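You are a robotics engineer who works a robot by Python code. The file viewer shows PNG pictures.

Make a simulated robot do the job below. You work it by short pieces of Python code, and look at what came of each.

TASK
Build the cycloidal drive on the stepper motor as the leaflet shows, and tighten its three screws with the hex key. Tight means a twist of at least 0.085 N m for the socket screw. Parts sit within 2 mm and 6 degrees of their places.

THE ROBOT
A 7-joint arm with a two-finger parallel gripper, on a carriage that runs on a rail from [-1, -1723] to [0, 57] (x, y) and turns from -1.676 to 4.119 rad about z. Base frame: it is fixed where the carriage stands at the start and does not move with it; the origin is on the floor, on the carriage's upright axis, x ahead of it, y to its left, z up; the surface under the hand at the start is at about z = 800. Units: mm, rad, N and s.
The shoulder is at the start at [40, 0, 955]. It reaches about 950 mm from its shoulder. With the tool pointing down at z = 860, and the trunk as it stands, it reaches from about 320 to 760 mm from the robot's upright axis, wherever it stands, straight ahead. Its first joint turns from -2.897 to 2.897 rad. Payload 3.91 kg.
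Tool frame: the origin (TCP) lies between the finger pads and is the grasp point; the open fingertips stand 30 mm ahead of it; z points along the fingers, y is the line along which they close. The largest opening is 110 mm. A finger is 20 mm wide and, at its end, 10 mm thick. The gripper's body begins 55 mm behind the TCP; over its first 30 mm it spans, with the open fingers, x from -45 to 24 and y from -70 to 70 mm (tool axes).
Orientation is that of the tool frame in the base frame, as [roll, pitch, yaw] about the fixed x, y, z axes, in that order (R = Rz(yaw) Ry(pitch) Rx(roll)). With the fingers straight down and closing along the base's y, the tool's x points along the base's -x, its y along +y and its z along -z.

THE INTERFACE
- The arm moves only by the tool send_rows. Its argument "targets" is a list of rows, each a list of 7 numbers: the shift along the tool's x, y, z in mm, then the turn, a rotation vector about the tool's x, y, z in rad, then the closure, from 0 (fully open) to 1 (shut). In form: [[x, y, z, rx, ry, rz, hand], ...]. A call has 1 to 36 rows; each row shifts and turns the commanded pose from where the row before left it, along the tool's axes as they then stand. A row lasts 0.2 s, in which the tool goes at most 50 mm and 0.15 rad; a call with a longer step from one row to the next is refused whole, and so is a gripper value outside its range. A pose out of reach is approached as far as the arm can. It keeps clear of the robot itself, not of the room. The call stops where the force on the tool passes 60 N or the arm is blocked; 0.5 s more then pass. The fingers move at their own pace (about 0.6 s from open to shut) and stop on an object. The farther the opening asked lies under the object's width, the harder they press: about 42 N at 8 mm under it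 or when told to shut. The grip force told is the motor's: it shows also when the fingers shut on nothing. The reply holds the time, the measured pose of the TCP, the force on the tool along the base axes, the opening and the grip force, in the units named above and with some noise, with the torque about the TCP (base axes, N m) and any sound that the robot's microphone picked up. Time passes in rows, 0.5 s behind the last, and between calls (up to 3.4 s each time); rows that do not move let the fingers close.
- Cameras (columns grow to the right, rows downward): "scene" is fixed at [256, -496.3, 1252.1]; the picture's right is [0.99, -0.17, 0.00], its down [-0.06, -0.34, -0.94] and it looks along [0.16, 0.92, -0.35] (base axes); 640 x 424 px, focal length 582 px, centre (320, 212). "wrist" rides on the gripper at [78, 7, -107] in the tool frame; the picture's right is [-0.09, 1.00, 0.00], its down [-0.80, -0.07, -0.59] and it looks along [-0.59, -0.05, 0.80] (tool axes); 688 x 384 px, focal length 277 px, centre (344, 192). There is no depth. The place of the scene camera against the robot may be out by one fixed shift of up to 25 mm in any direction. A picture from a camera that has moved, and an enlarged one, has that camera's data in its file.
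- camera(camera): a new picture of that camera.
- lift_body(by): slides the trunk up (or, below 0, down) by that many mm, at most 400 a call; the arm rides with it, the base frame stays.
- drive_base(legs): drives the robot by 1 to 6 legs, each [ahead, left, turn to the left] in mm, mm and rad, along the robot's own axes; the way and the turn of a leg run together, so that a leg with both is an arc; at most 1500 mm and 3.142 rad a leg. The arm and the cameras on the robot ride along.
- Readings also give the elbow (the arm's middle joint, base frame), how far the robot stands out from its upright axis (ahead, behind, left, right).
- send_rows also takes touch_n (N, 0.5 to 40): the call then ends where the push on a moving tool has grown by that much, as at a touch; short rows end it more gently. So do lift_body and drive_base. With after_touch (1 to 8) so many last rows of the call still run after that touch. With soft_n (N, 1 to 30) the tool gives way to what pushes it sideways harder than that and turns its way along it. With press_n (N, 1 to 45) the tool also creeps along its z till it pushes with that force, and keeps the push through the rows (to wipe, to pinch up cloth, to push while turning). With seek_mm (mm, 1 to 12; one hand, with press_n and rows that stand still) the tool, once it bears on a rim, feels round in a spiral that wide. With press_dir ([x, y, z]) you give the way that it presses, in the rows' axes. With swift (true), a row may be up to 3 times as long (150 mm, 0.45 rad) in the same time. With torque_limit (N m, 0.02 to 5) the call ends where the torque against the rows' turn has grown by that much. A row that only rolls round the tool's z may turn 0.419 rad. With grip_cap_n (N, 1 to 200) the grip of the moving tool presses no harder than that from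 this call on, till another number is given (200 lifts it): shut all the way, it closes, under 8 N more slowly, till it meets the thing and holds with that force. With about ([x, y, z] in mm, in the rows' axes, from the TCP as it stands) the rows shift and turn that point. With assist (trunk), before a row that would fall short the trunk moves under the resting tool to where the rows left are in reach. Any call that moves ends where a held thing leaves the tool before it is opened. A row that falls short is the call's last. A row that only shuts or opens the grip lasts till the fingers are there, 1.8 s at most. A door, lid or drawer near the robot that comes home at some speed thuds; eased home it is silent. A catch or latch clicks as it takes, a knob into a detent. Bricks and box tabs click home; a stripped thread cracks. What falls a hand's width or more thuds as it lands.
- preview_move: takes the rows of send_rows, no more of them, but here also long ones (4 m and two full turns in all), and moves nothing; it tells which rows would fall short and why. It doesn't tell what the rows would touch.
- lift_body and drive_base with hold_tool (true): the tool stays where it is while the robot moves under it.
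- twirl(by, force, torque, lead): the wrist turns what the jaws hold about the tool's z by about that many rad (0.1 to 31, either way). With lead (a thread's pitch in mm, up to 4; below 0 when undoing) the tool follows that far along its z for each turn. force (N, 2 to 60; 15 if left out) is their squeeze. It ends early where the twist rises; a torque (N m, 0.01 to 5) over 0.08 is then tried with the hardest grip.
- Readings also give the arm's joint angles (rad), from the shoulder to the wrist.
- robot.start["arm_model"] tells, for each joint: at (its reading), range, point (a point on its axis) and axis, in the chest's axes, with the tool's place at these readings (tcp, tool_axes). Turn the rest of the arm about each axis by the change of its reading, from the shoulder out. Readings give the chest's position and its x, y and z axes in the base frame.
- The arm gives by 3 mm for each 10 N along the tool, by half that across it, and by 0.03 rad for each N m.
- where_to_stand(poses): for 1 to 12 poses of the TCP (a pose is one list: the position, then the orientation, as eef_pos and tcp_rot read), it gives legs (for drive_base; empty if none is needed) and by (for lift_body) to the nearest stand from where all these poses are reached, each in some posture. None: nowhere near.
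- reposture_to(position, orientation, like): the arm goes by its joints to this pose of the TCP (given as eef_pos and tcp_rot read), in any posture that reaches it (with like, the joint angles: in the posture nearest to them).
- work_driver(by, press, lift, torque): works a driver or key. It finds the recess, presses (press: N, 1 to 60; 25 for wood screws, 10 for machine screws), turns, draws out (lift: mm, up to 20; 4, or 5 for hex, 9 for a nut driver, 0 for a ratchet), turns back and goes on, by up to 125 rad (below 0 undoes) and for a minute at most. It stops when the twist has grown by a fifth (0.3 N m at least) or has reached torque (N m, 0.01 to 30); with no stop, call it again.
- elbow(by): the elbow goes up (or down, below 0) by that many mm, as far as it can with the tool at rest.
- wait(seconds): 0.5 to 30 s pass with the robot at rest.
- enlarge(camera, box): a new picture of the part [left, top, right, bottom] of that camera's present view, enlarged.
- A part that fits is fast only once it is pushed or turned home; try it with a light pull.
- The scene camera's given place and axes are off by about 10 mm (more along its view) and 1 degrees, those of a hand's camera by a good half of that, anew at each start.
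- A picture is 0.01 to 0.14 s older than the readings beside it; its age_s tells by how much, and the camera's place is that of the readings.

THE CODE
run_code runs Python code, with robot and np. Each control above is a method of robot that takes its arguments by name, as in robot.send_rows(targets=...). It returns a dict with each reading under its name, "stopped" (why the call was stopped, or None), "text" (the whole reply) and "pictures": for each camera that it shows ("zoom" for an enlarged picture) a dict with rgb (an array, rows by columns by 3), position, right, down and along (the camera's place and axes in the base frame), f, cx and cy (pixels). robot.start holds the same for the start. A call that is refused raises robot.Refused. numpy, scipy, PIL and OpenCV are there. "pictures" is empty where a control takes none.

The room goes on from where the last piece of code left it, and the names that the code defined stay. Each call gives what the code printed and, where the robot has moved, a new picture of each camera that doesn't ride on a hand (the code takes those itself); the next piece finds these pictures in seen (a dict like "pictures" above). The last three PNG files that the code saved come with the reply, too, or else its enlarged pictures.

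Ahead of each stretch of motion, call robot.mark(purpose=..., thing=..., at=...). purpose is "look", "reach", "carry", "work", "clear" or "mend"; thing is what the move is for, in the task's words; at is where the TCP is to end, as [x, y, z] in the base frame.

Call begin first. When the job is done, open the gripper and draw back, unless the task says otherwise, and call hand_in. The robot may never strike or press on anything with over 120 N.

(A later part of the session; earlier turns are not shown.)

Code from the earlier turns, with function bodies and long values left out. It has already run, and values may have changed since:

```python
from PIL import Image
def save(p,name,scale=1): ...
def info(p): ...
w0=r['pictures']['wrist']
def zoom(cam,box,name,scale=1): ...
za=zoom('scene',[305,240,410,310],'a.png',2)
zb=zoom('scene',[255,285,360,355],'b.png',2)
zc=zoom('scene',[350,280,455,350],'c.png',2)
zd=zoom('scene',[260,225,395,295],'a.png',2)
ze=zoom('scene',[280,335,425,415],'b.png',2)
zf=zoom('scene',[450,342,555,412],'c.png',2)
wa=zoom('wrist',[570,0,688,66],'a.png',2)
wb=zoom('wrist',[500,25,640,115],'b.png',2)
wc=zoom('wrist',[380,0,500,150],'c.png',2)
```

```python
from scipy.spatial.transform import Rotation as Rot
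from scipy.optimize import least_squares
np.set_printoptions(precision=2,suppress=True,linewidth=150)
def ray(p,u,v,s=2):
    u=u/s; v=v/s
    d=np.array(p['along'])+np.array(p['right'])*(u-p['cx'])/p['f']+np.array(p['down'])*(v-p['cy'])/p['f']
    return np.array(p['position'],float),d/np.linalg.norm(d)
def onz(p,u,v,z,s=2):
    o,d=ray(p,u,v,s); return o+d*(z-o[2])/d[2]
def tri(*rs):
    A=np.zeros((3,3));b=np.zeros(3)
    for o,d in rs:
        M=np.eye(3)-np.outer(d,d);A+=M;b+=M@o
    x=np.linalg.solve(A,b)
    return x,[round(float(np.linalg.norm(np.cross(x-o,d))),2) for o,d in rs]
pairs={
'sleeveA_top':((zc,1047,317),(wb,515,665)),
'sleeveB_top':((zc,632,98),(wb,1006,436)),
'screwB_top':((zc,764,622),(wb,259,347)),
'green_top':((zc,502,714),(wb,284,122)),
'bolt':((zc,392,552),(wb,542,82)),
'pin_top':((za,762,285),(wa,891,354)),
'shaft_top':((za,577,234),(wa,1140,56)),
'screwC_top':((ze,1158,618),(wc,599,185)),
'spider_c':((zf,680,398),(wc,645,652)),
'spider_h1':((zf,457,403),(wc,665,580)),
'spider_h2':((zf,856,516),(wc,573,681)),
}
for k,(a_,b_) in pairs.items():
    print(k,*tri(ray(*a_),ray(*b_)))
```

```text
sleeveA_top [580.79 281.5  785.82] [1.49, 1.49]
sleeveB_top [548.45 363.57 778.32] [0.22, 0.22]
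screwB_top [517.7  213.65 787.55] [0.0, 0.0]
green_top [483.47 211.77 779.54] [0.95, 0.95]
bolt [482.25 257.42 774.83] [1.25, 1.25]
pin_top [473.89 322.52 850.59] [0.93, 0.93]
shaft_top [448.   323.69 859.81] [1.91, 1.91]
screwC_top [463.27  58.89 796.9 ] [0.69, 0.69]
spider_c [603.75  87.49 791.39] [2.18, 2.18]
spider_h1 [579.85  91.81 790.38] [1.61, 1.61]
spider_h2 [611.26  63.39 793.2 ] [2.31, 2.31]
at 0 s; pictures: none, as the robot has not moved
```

```python
for i in range(5):
    r=robot.camera(camera='wrist'); p=r['pictures']['wrist']
    print(r.keys() if i==0 else '', r.get('eef_pos'), r.get('tcp_rot'), p['position'],p['right'],p['along'],r.get('time'))
print(r['text'])
S0=robot.start['pictures']['scene']
for k,(p,u,v,z) in dict(white=(zd,973,255,808),ring=(zd,348,430,818),red=(zb,594,276,808),green=(zc,502,714,808),slC=(zb,255,365,818),slA=(zc,1047,317,818),slB=(zc,632,98,818),scA=(zb,344,497,816),scB=(zc,764,622,816),scC=(ze,1158,618,816),keyend=(ze,93,150,802),keybend=(ze,270,460,802),keyshort=(ze,478,420,802),blk1=(ze,683,274,814),blk3=(ze,793,540,814),spider=(zf,680,398,808),shaft=(za,577,234,885)).items():
    print(k,onz(p,u,v,z))
print('edge',onz(S0,238,238,800,1),onz(S0,258,420,800,1),'leaflet',onz(S0,446,256,800,1),onz(S0,568,383,800,1))
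import os; print(os.listdir('.'))
```

```text
dict_keys(['stopped', 'text', 'taken', 'pictures']) None None [ 396.3  -47.9 1247. ] [0.09 1.   0.  ] [ 0.59 -0.05 -0.8 ] None
 None None [ 396.3  -47.9 1247. ] [0.09 1.   0.  ] [ 0.59 -0.05 -0.8 ] None
 None None [ 396.3  -47.9 1247. ] [0.09 1.   0.  ] [ 0.59 -0.05 -0.8 ] None
 None None [ 396.3  -47.9 1247. ] [0.09 1.   0.  ] [ 0.59 -0.05 -0.8 ] None
 None None [ 396.3  -47.9 1247. ] [0.09 1.   0.  ] [ 0.59 -0.05 -0.8 ] None
taken
white [511.95 502.82 808.  ]
ring [373.42 420.92 818.  ]
red [364.2  274.05 808.  ]
green [470.63 168.88 808.  ]
slC [318.76 242.66 818.  ]
slA [556.9  227.81 818.  ]
slB [523.76 291.61 818.  ]
scA [326.25 214.57 816.  ]
scB [501.67 170.17 816.  ]
scC [455.22  35.45 816.  ]
keyend [333.43 189.43 802.  ]
keybend [348.46 107.29 802.  ]
keyshort [379.32 111.39 802.  ]
blk1 [412.27 124.38 814.  ]
blk3 [412.77  61.91 814.  ]
spider [588.79  66.11 808.  ]
shaft [437.2  269.86 885.  ]
edge [277.35 583.49 800.  ] [278.3   45.75 800.  ] leaflet [653.29 431.81 800.  ] [663.33  47.53 800.  ]
['now.json', '.link', '.new', 'a.png', '.mark', 'c.png', 'z0.png', '.shown', 'z1.png', 'printed.txt', 'w0.png', 'pics', 'b.png']
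at 0 s; pictures: none, as the robot has not moved
```

```python
def Rdown(psi_deg):
    return Rot.from_euler('z',np.radians(psi_deg)).as_matrix()@np.diag([-1.,1,-1])
def cl(w): return float(np.clip(1-w/110.,0,1))
LOG=[]
class St: pass
st=St(); st.p=np.array([474.5,-54.3,1140.0]); st.R=Rdown(0); st.g=0.0
def meas(r):
    return np.array(r['eef_pos'],float),Rot.from_euler('xyz',r['tcp_rot']).as_matrix()
def psi_of(R): return np.degrees(np.arctan2(-R[1,0],-R[0,0]))
def rows_from(poses,p0=None,R0=None):
    p=st.p.copy() if p0 is None else p0; R=st.R.copy() if R0 is None else R0; rows=[]
    for (q,Q,g) in poses:
        d=R.T@(q-p); rv=Rot.from_matrix(R.T@Q).as_rotvec()
        rows.append([float(x) for x in (*d,*rv,g)]); p,R=q,Q
    return rows
def plan(wps,v=30.,w=0.13,blend=25.,nmin=2):
    """wps: list of (pos,R,closure). smooth path through them with eased ends."""
    P=[st.p]+[np.array(a[0],float) for a in wps]; Rs=[st.R]+[a[1] for a in wps]; G=[st.g]+[a[2] for a in wps]
    rv=[Rot.from_matrix(Rs[i].T@Rs[i+1]).as_rotvec() for i in range(len(wps))]
    T=[max(np.linalg.norm(P[i+1]-P[i])/v,np.linalg.norm(rv[i])/w,1e-3) for i in range(len(wps))]
    C=np.r_[0,np.cumsum(T)]; tot=C[-1]
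    def at(t):
        t=min(max(t,0),tot); i=min(np.searchsorted(C,t,side='right')-1,len(T)-1); f=(t-C[i])/T[i]
        return P[i]+f*(P[i+1]-P[i]),Rs[i]@Rot.from_rotvec(rv[i]*f).as_matrix(),G[i]+f*(G[i+1]-G[i])
    n=max(nmin,int(np.ceil(tot+1.5)))
    vel=np.minimum(1,np.minimum(np.arange(n)+0.8,n-np.arange(n)-0.4)/2.0); s=np.cumsum(vel); s=s/s[-1]*tot
    out=[]
    for t in s:
        q,Q,g=at(t); h=min(blend/v,t,tot-t)
        if h>0 and len(wps)>1: q=np.mean([at(t+x)[0] for x in np.linspace(-h,h,9)],axis=0)
        out.append((q,Q,g))
    return out
def show(r,tag=''):
    p,R=meas(r); tilt=Rot.from_matrix(R@st.R.T).as_rotvec()
    print(tag,'t',r['time'],'pos',p,'cmd',st.p,'psi %.2f'%psi_of(R),'rerr(deg)',np.degrees(tilt),'F',r['ft_force'],'M',r['moment'],'w',r['width'],'gf',r['grasp_force'],'stop',r['stopped'])
def send(poses,quiet=False,**kw):
    global last
    for k in range(0,len(poses),36):
        ch=poses[k:k+36]
        r=robot.send_rows(targets=rows_from(ch),**kw); last=r; LOG.append(r)
        st.p,st.R,st.g=np.array(ch[-1][0],float),ch[-1][1],ch[-1][2]
        if r['stopped']: 
            st.p,st.R=meas(r); break
    if not quiet: show(r)
    return r
def go(wps,v=30.,w=0.13,blend=25.,nmin=2,**kw): return send(plan(wps,v,w,blend,nmin),**kw)
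VIEWS={}
def snap(name,scale=2):
    p=robot.camera(camera='wrist')['pictures']['wrist']; VIEWS[name]=dict(full=p,r=last,cmd=(st.p.copy(),st.R.copy()))
    save(p,name+'.png',scale); return p
last=robot.start
VIEWS['v0']=dict(full=w0,r=robot.start,cmd=(st.p.copy(),st.R.copy()))
# keep a full sharp mosaic of the start view (the robot stands still)
def mosaic(cam,box,Z=4):
    W,H=(688,384) if cam=='wrist' else (640,424)
    f0,cx0,cy0=((277.4,344,192) if cam=='wrist' else (582.5,320,212))
    tw,th=W/Z,H/Z; l,t,rr,bb=box
    nx=int(np.ceil((rr-l)/tw-1e-6)); ny=int(np.ceil((bb-t)/th-1e-6))
    l=min(l,W-nx*tw); t=min(t,H-ny*th)
    out=np.zeros((ny*H,nx*W,3),np.uint8); meta=None
    for j in range(ny):
        for i in range(nx):
            z=robot.enlarge(camera=cam,box=[l+i*tw,t+j*th,l+(i+1)*tw,t+(j+1)*th])['pictures']['zoom']
            out[j*H:(j+1)*H,i*W:(i+1)*W]=z['rgb']
            if meta is None: meta=dict(z)
            else:
                e=(z['cx']+i*W-meta['cx'],z['cy']+j*H-meta['cy'],z['f']-meta['f'])
                if max(map(abs,e))>0.3: print('tile mismatch',i,j,e)
    meta['rgb']=out; return meta
VIEWS['v0']['m']=mosaic('wrist',[0,0,688,192]); print(info(VIEWS['v0']['m']))
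SM0=mosaic('scene',[240,212,560,424]); print(info(SM0))
print(robot.preview_move(targets=rows_from(plan([([420,130,1050],Rdown(45),0.0)])))['text'])
robot.mark(purpose='reach',thing='brass sleeve',at=[322,275,840])
r=go([([420,130,1050],Rdown(45),0.0)]); print(r['text']); print(r['pictures'].keys())
p=snap('v1'); print(info(p))
```

```text
{'position': [396.3, -47.9, 1247.0], 'right': [0.0885, 0.9961, 0.0007], 'down': [0.8007, -0.0715, 0.5948], 'along': [0.5925, -0.0521, -0.8039], 'f': 1109.4, 'cx': 1376.0, 'cy': 768.0, 'age_s': 0.049, 'rgb': (768, 2752, 3)}
{'position': [256.0, -496.3, 1252.1], 'right': [0.9854, -0.1705, 0.0], 'down': [-0.0594, -0.3434, -0.9373], 'along': [0.1598, 0.9236, -0.3485], 'f': 2329.9, 'cx': 320.0, 'cy': 0.0, 'age_s': 0.101, 'rgb': (848, 1280, 3)}
every row is in reach
 t 2.2 pos [ 420.6  131.  1050.1] cmd [ 420.  130. 1050.] psi 44.67 rerr(deg) [-0.27 -0.1  -0.33] F [0.7, 0.1, -0.8] M [-0.04, 0.0, 0.0] w 110.2 gf 0.1 stop None
time: 2.2
eef_pos: [420.6, 131.0, 1050.1]
tcp_rot: [-3.137, -0.002, -2.362]
ft_force: [0.7, 0.1, -0.8]
moment: [-0.04, 0.0, 0.0]
width: 110.2
grasp_force: 0.1
joint angles: [-0.204, 0.03, 0.133, 1.868, -0.01, 1.244, -0.442]
elbow: [88.5, 15.3, 1334.2]
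joints allow a turn about the tool's z of: [3.316, -2.443]
trunk travel left (down, up): [-400.0, 190.0]
robot x, y, heading: [1.1, -2.7, 0.0]
stands out: [478.0, 209.0, 267.0, 1933.0]
chest position: [-0.3, -0.1, 955.3]
chest axes: [[1.0, 0.0, 0.0], [0.0, 1.0, 0.0], [0.0, 0.0, 1.0]]
dict_keys([])
{'position': [360.3, 83.2, 1155.2], 'right': [-0.6379, 0.7701, -0.006], 'down': [0.6178, 0.5163, 0.593], 'along': [0.4598, 0.3746, -0.8051], 'f': 277.4, 'cx': 344.0, 'cy': 192.0, 'age_s': 0.043, 'rgb': (384, 688, 3)}
at 2 s; pictures: scene, v1.png
```

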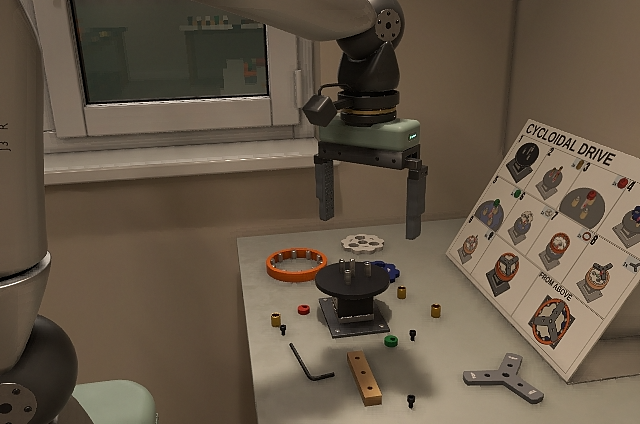

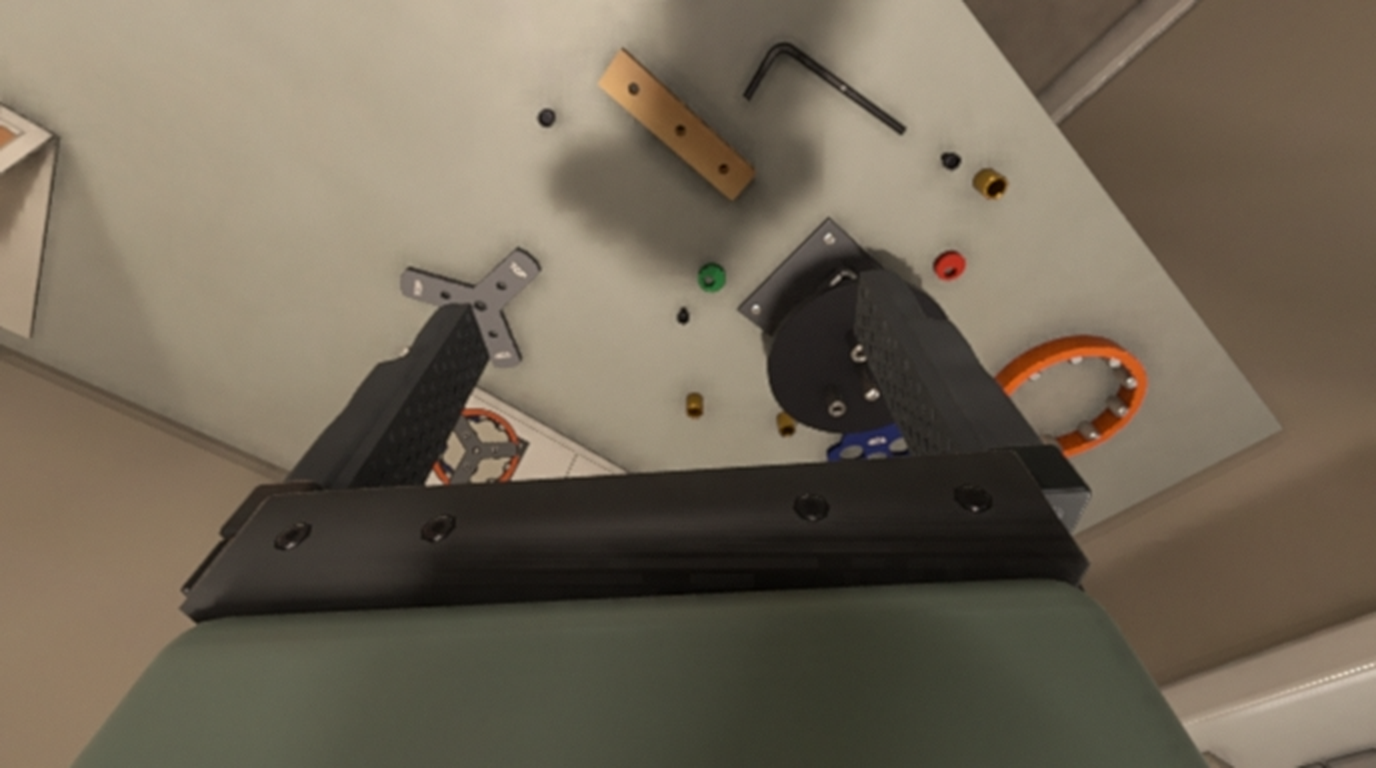

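```python
VIEWS['v1']['m']=mosaic('wrist',[172,0,688,288]); m=VIEWS['v1']['m']; print(info(m))
def crop(p,box,name,scale=1):
    l,t,r_,b=box; im=Image.fromarray(p['rgb'][t:b,l:r_])
    if scale!=1: im=im.resize((int(im.width*scale),int(im.height*scale)),Image.BICUBIC)
    im.save(name)
crop(m,[0,0,1400,960],'a.png')
z=zoom('scene',[465,110,640,240],'b.png',2)
SM1=mosaic('scene',[280,100,480,300],Z=4); save(SM1,'c.png'); print(info(SM1))
```

```text
{'position': [360.3, 83.2, 1155.2], 'right': [-0.6379, 0.7701, -0.006], 'down': [0.6178, 0.5163, 0.593], 'along': [0.4598, 0.3746, -0.8051], 'f': 1109.4, 'cx': 688.0, 'cy': 768.0, 'age_s': 0.043, 'rgb': (1152, 2064, 3)}
{'position': [256.0, -496.3, 1252.1], 'right': [0.9854, -0.1705, 0.0], 'down': [-0.0594, -0.3434, -0.9373], 'along': [0.1598, 0.9236, -0.3485], 'f': 2329.9, 'cx': 160.0, 'cy': 448.0, 'age_s': 0.095, 'rgb': (848, 1280, 3)}
at 2 s; pictures: a.png, b.png, c.png
```

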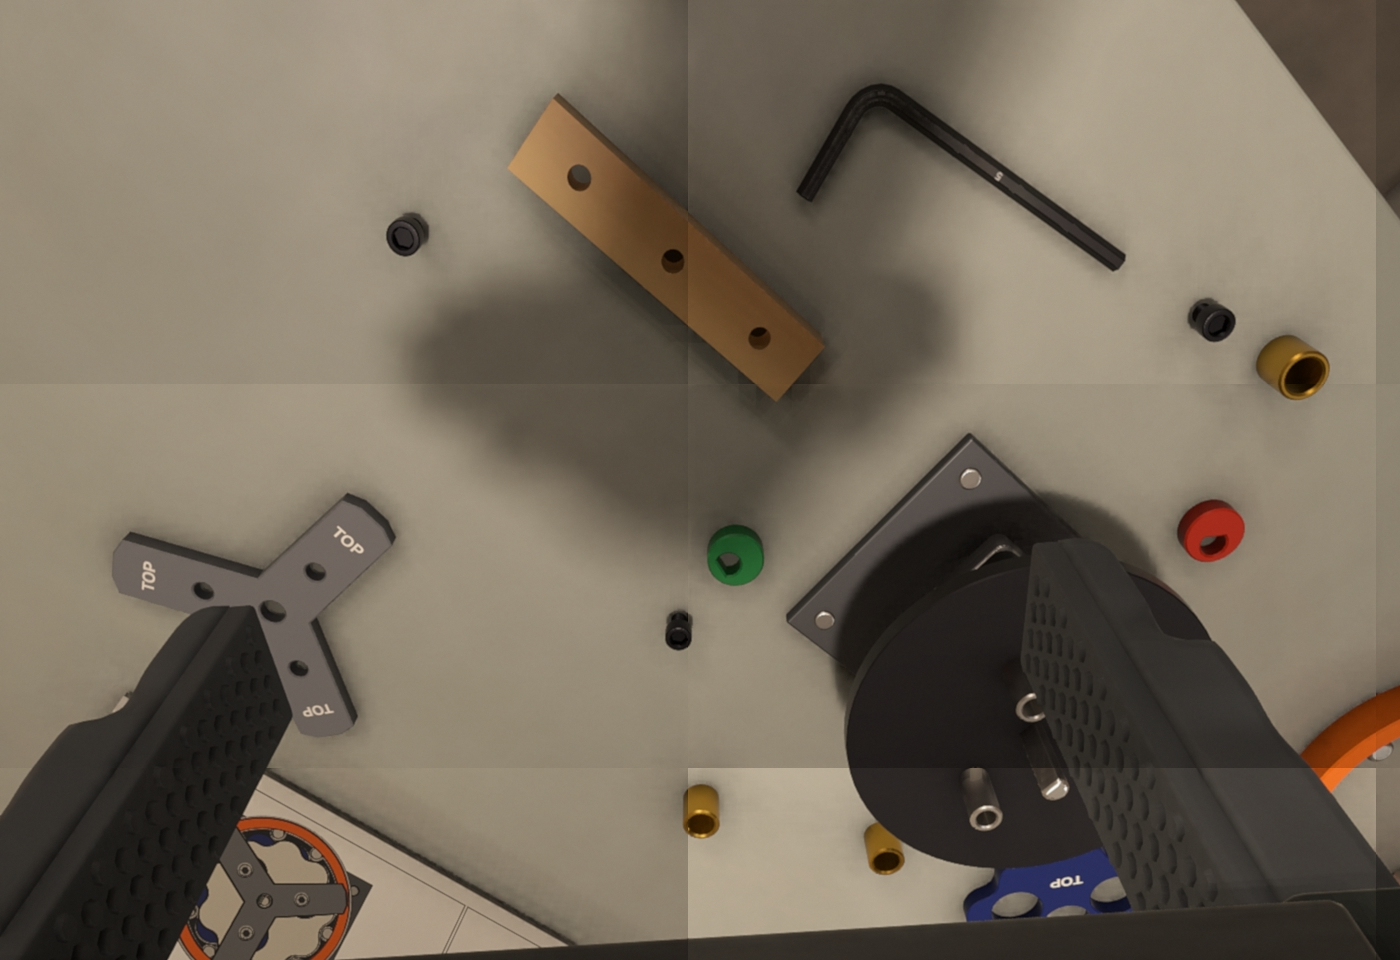

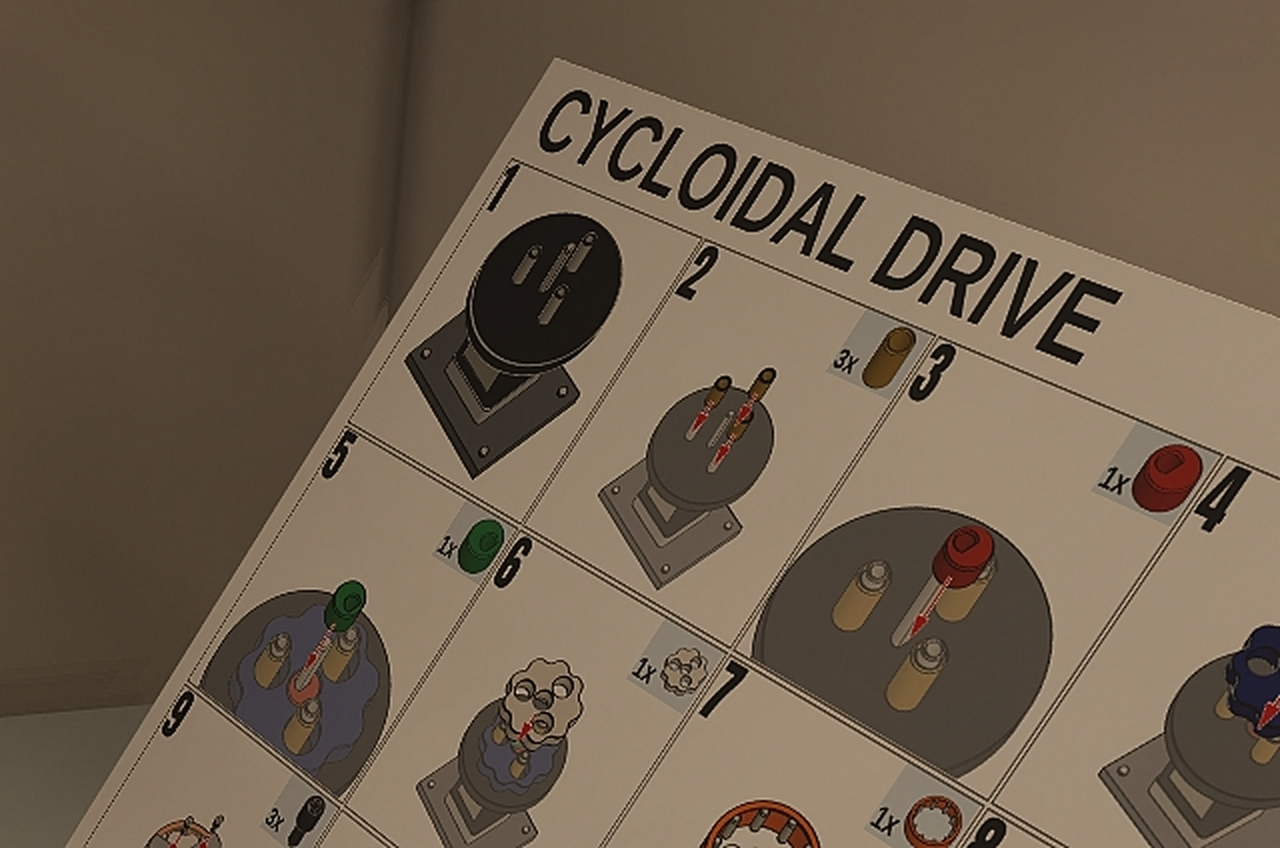

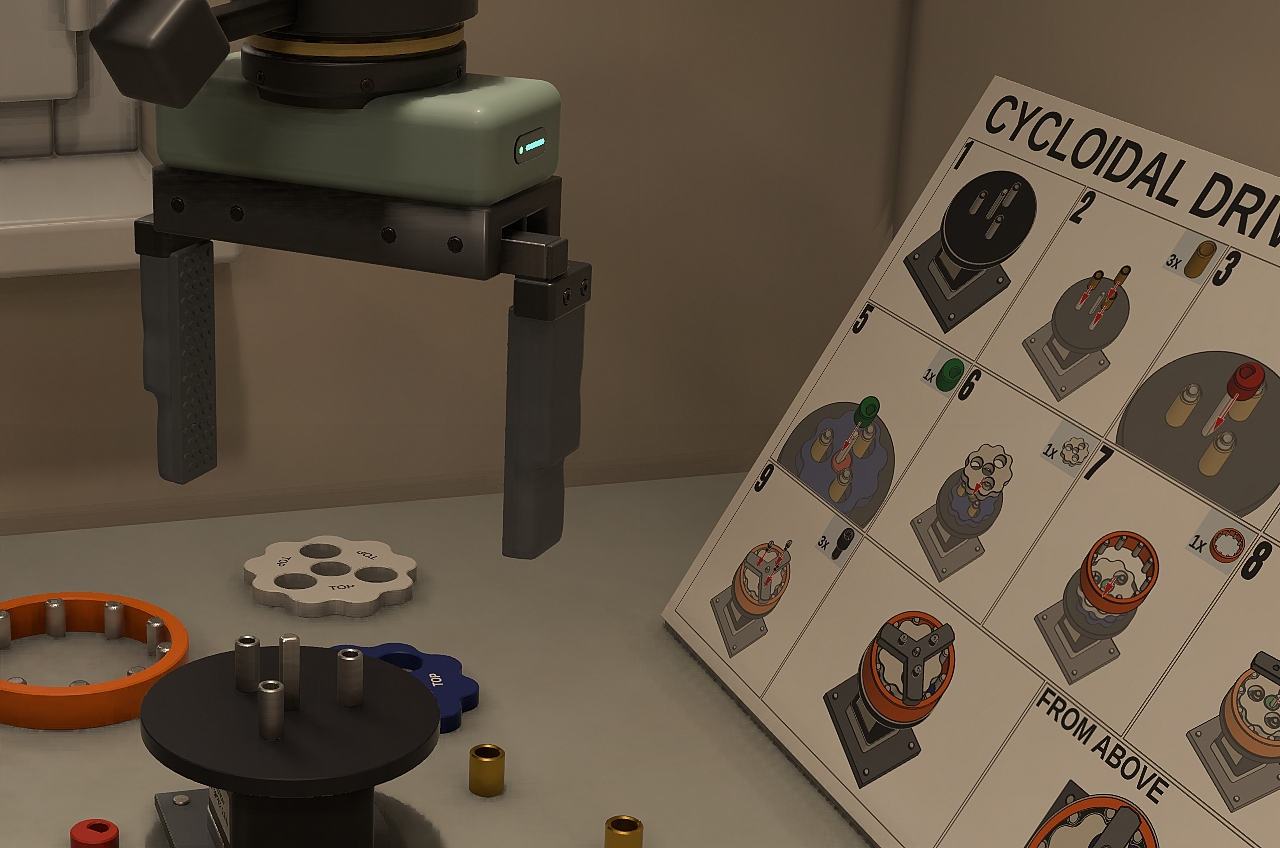

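```python
def Rcam(p):
    M=np.array([p['right'],p['down'],p['along']],float).T
    U,_,Vt=np.linalg.svd(M); return U@Vt
# given mount from readings
def mount_est():
    ts=[];rs=[]
    for k,v in VIEWS.items():
        p,R=meas(v['r']); ts.append(R.T@(np.array(v['full']['position'])-p)); rs.append(R.T@Rcam(v['full']))
    return np.array(ts),Rot.from_matrix(np.array(rs))
ts,rs=mount_est(); print(ts, np.degrees((rs*rs.mean().inv()).as_rotvec()))
TM=ts.mean(0); RM=rs.mean().as_matrix(); print(TM); print(np.round(RM,4))
CAL=dict(w=np.zeros(6),s=np.zeros(6))
def is_scene(p): return abs(p['position'][1]+496.3)<0.2
def campose(p,cal=None):
    cal=cal or CAL
    c=cal['s'] if is_scene(p) else cal['w']; R=Rcam(p)
    return np.array(p['position'],float)+R@c[:3], R@Rot.from_rotvec(c[3:]).as_matrix()
def proj(p,X,cal=None):
    o,R=campose(p,cal); Y=(np.asarray(X,float)-o)@R
    return np.stack([p['cx']+p['f']*Y[...,0]/Y[...,2],p['cy']+p['f']*Y[...,1]/Y[...,2]],-1)
def ray(p,u,v,s=1):
    o,R=campose(p); d=R@np.array([(u/s-p['cx'])/p['f'],(v/s-p['cy'])/p['f'],1]); return o,d/np.linalg.norm(d)
def onz(p,u,v,z,s=1):
    o,d=ray(p,u,v,s); return o+d*(z-o[2])/d[2]
OBS=[]
def add(name,p,u,v,s=1,sig=1.0): OBS.append((name,p,u/s,v/s,sig))
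for k,((p1,u1,v1),(p2,u2,v2)) in pairs.items(): add(k,p1,u1,v1,2,0.7); add(k,p2,u2,v2,2,0.7)
m=VIEWS['v1']['m']
for k,(u,v) in dict(sleeveA_top=(702,824),sleeveB_top=(886,860),screwB_top=(678.5,637),green_top=(735.5,560),bolt=(825,621),pin_top=(986,818),shaft_top=(1055,789),screwC_top=(404,237),spider_c=(273,611),spider_h1=(315.5,571.5),spider_h2=(203,591),spider_h3=(299,668),blk3=(579.5,178),blk2=(673,261),blk1=(760,338.5),bolt2=(971,480),screwA_top=(1218,324),sleeveC_top=(1305,374),red_top=(1214,535),pinF_top=(1032,708)).items(): add(k,m,u,v)
for k,(p,u,v) in dict(spider_h3=(zf,731,283),blk3=(ze,793,540),blk2=(ze,736,402),blk1=(ze,683,274),bolt2=(zb,1004,554),screwA_top=(zb,344,497),sleeveC_top=(zb,255,365),red_top=(zb,594,276),pinF_top=(za,521,382)).items(): add(k,p,u,v,2,0.7)
PTS={}
def bundle(verbose=True,extra=None):
    names=sorted({o[0] for o in OBS}); names=[n for n in names if sum(o[0]==n for o in OBS)>1]
    ob=[o for o in OBS if o[0] in names]
    for n in names:
        if n not in PTS: PTS[n]=tri(*[ray(o[1],o[2],o[3]) for o in ob if o[0]==n])[0]
    Rc=[Rcam(o[1]) for o in ob]; oc=np.array([o[1]['position'] for o in ob],float); Rc=np.array(Rc)
    sc=np.array([is_scene(o[1]) for o in ob]); idx=np.array([names.index(o[0]) for o in ob])
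    uv=np.array([[(o[2]-o[1]['cx']),(o[3]-o[1]['cy'])] for o in ob]); ff=np.array([o[1]['f'] for o in ob]); sg=np.array([o[4] for o in ob])
    def res(x):
        w,s=x[:6],x[6:12]; X=x[12:].reshape(-1,3)
        Y=np.einsum('nji,nj->ni',Rc,X[idx]-oc)
        Y=np.where(sc[:,None],(Y-s[:3])@Rot.from_rotvec(s[3:]).as_matrix(),(Y-w[:3])@Rot.from_rotvec(w[3:]).as_matrix())
        e=(Y[:,:2]/Y[:,2:]*ff[:,None]-uv)/sg[:,None]
        ex=extra(w,s,dict(zip(names,X))) if extra else []
        return np.r_[e.ravel(),w[:3]/5,w[3:]/0.01,s[:3]/20,s[3:]/0.02,ex]
    x0=np.r_[CAL['w'],CAL['s'],np.array([PTS[n] for n in names]).ravel()]
    sol=least_squares(res,x0,x_scale='jac',loss='soft_l1',f_scale=1.5); x=sol.x
    CAL['w'],CAL['s']=x[:6].copy(),x[6:12].copy()
    sd=np.sqrt(np.diag(np.linalg.inv(sol.jac.T@sol.jac)))
    for i,n in enumerate(names): PTS[n]=x[12+3*i:15+3*i].copy()
    e=res(x)[:2*len(ob)].reshape(-1,2)*sg[:,None]
    print('wrist',x[:3],np.degrees(x[3:6]),'sd',sd[:3],np.degrees(sd[3:6])); print('scene',x[6:9],np.degrees(x[9:12]),'sd',sd[6:9],np.degrees(sd[9:12])); print('rms px',np.sqrt((e**2).mean()))
    if verbose:
        for i,n in enumerate(names): print('%-12s'%n,PTS[n],sd[12+3*i:15+3*i],np.round(np.linalg.norm(e[idx==i],axis=1),1))
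bundle()
```

```text
[[  78.1     6.22 -107.7 ]
 [  76.7     7.91 -104.98]] [[-0.04 -0.02  0.  ]
 [ 0.04  0.02 -0.  ]]
[  77.4     7.07 -106.34]
[[-0.09 -0.8  -0.59]
 [ 1.   -0.07 -0.05]
 [ 0.   -0.59  0.8 ]]
wrist [ 8.17 -3.24 -0.94] [-0.39 -0.19 -0.05] sd [1.93 4.12 4.44] [0.2  0.33 0.42]
scene [ -2.76  -9.14 -31.86] [0.65 0.05 1.34] sd [5.22 6.54 6.38] [0.3  0.48 0.27]
rms px 0.2917670294249851
blk1         [417.33 165.67 797.05] [3.03 3.17 6.59] [0.2 0.1]
blk2         [417.17 130.67 796.97] [2.87 2.82 6.62] [0. 0.]
blk3         [417.03  95.97 796.83] [2.74 2.5  6.65] [0.3 0.1]
bolt         [478.81 253.1  790.75] [4.05 4.35 6.7 ] [0.2 0.4 0.7]
bolt2        [407.29 253.9  790.27] [3.42 4.08 6.57] [0.3 0.1]
green_top    [480.85 210.96 791.97] [3.86 3.92 6.7 ] [0.2 0.3 0.5]
pinF_top     [430.52 282.28 876.34] [3.96 4.45 6.03] [1.1 0.4]
pin_top      [468.1  303.89 876.34] [4.36 4.64 6.04] [0.1 0.2 0.5]
red_top      [366.27 333.27 792.47] [3.68 4.89 6.49] [0.2 0.1]
screwA_top   [324.19 269.7  800.08] [2.97 4.05 6.37] [0.3 0.1]
screwB_top   [515.1  212.65 799.63] [4.22 4.11 6.7 ] [0.4 0.4 0.6]
screwC_top   [462.73  65.1  798.77] [3.15 2.56 6.74] [0.4 0.2 1.1]
shaft_top    [442.92 303.94 886.35] [4.16 4.48 5.93] [0.2 0.2 0.8]
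sleeveA_top  [576.52 275.83 801.25] [5.16 5.1  6.82] [0.1 0.2 0.4]
sleeveB_top  [541.31 347.51 802.22] [5.21 5.78 6.82] [0.1 0.3 0.8]
sleeveC_top  [316.21 302.01 802.25] [3.19 4.43 6.34] [0.8 0.4]
spider_c     [606.79  93.44 790.9 ] [4.84 3.82 7.01] [0.  0.2 0.2]
spider_h1    [582.11  97.71 790.91] [4.57 3.65 6.96] [0.1 0.4 0.1]
spider_h2    [615.4   69.8  790.85] [4.9  3.76 7.05] [0.2 0.2 0.7]
spider_h3    [622.83 112.55 790.87] [5.06 4.05 7.02] [0.3 0.1]
at 2 s; pictures: none, as the robot has not moved
```

```python
r=go([([338,255,935],Rdown(82),cl(34))])
p=snap('v2'); print(info(p))
VIEWS['v2']['m']=m=mosaic('wrist',[0,0,516,288]); print(info(m))
crop(m,[600,0,2064,1000],'a.png')
ts,rs=mount_est(); print(ts, np.degrees((rs*rs.mean().inv()).as_rotvec()))
SM2=mosaic('scene',[220,120,380,332],Z=4); save(SM2,'c.png'); print(info(SM2))
```

```text
t 4.3 pos [338.3 255.3 934.2] cmd [338. 255. 935.] psi 82.08 rerr(deg) [ 0.2  -0.24  0.08] F [-0.2, 0.5, 0.3] M [-0.04, -0.02, 0.06] w 34.0 gf 0.0 stop None
{'position': [320.1, 178.9, 1040.3], 'right': [-0.9742, 0.2258, -0.0034], 'down': [0.1789, 0.7811, 0.5983], 'along': [0.1377, 0.5823, -0.8012], 'f': 277.4, 'cx': 344.0, 'cy': 192.0, 'age_s': 0.03, 'rgb': (384, 688, 3)}
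{'position': [320.1, 178.9, 1040.3], 'right': [-0.9742, 0.2258, -0.0034], 'down': [0.1789, 0.7811, 0.5983], 'along': [0.1377, 0.5823, -0.8012], 'f': 1109.4, 'cx': 1376.0, 'cy': 768.0, 'age_s': 0.03, 'rgb': (1152, 2064, 3)}
[[  78.1     6.22 -107.7 ]
 [  76.7     7.91 -104.98]
 [  77.75    7.12 -106.44]] [[-0.03 -0.01 -0.03]
 [ 0.04  0.03 -0.03]
 [-0.01 -0.01  0.06]]
{'position': [256.0, -496.3, 1252.1], 'right': [0.9854, -0.1705, 0.0], 'down': [-0.0594, -0.3434, -0.9373], 'along': [0.1598, 0.9236, -0.3485], 'f': 2329.9, 'cx': 400.0, 'cy': 368.0, 'age_s': 0.082, 'rgb': (848, 640, 3)}
at 4 s; pictures: scene, v2.png, a.png, c.png
```

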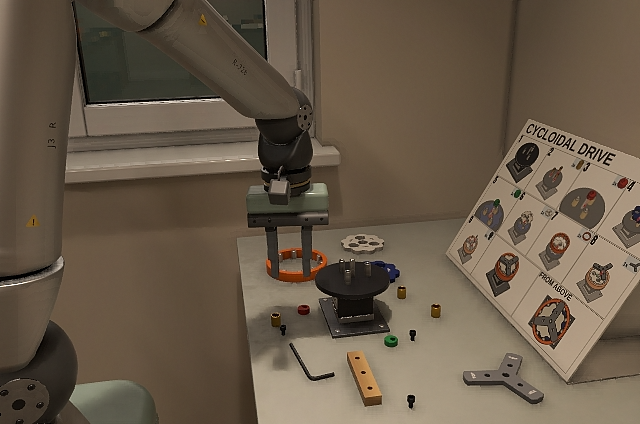

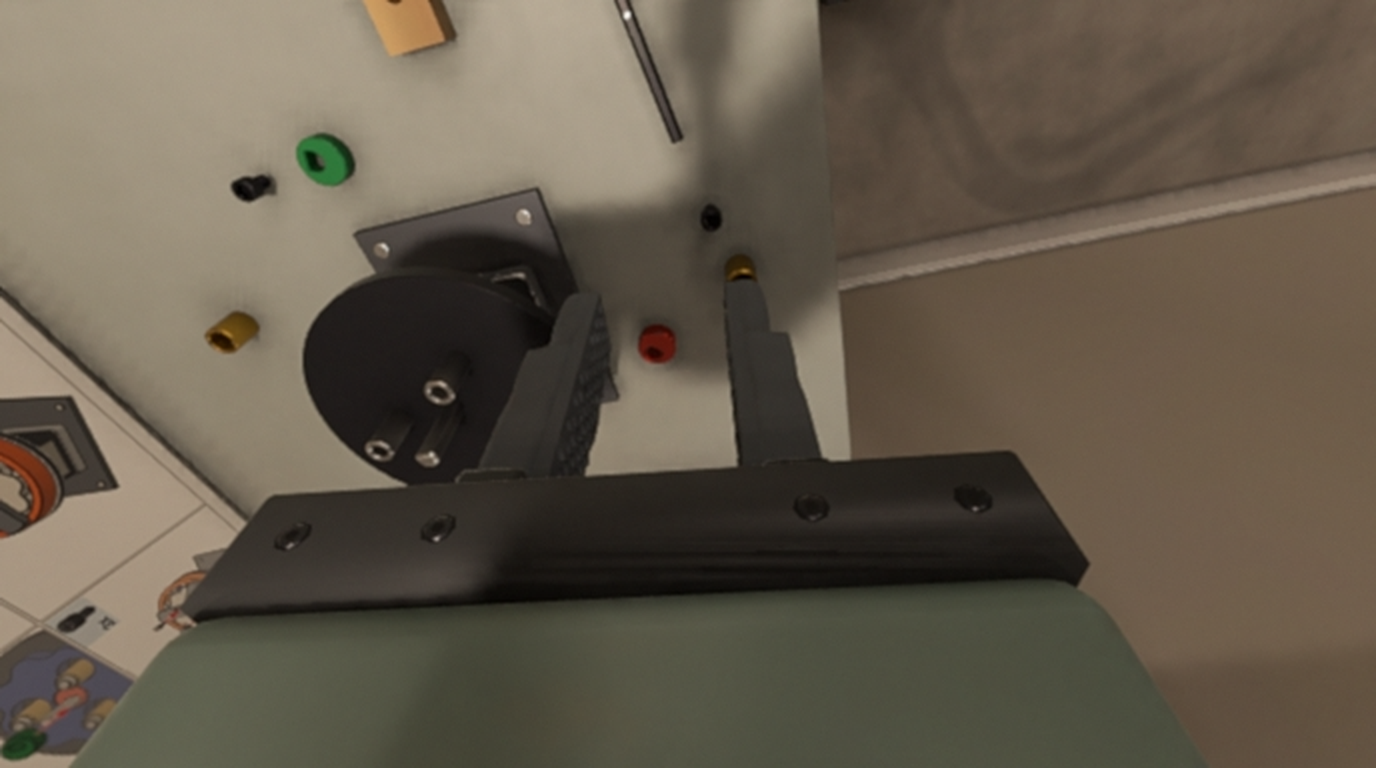

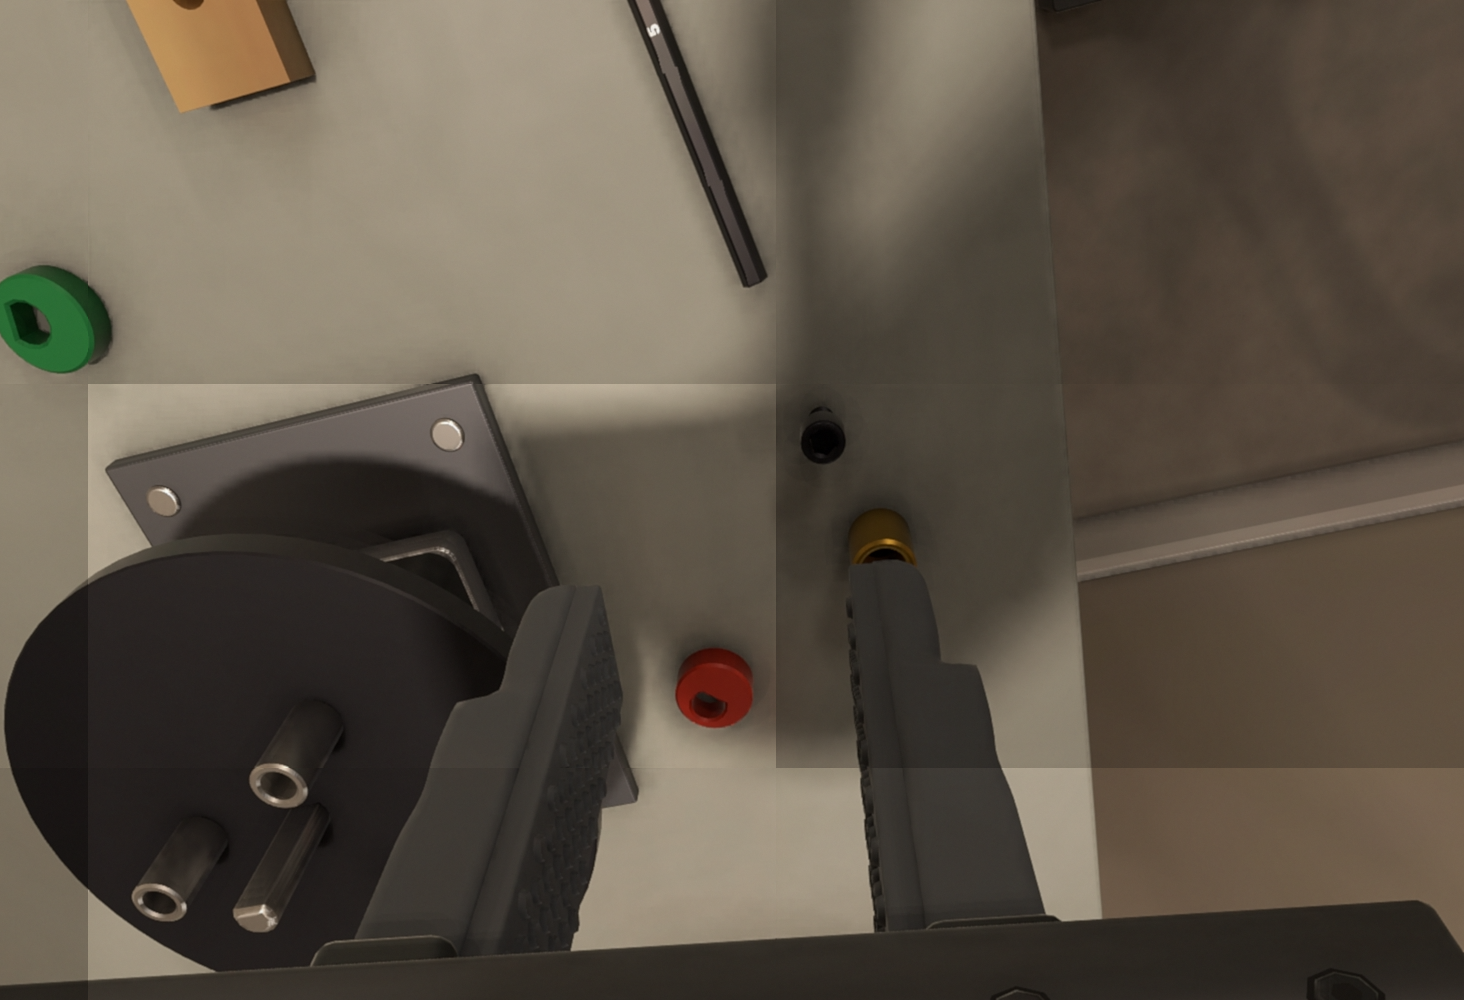

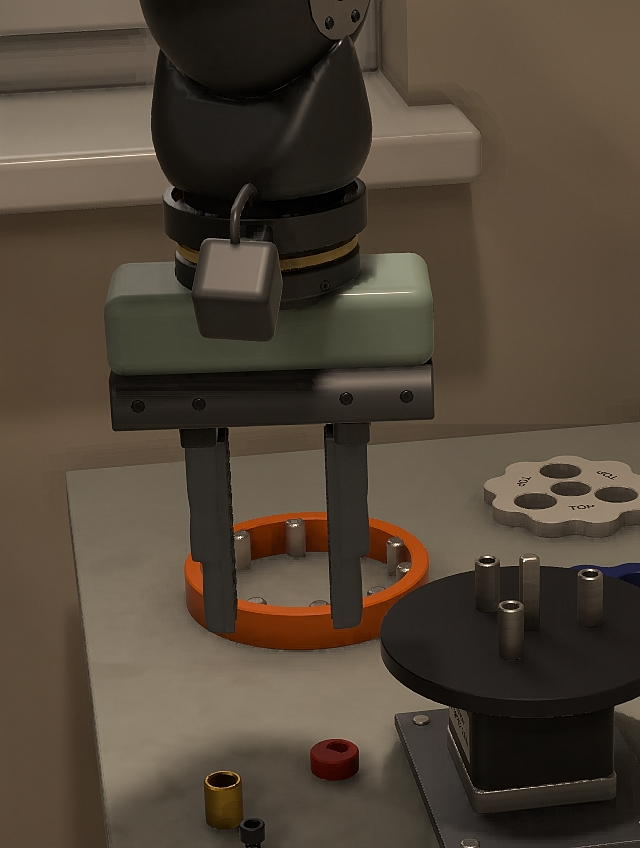

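```python
g1=zoom('wrist',[120,215,250,290],'a.png',1)
g2=zoom('wrist',[380,205,510,280],'b.png',1)
g3=zoom('wrist',[272,125,387,189],'c.png',2)
g4=zoom('scene',[240,210,346,280],'d.png',2)
Image.fromarray(np.hstack([g1['rgb'],g2['rgb']])).save('a.png')
import os; os.remove('b.png')
```

```text
at 4 s; pictures: c.png, d.png, a.png
```

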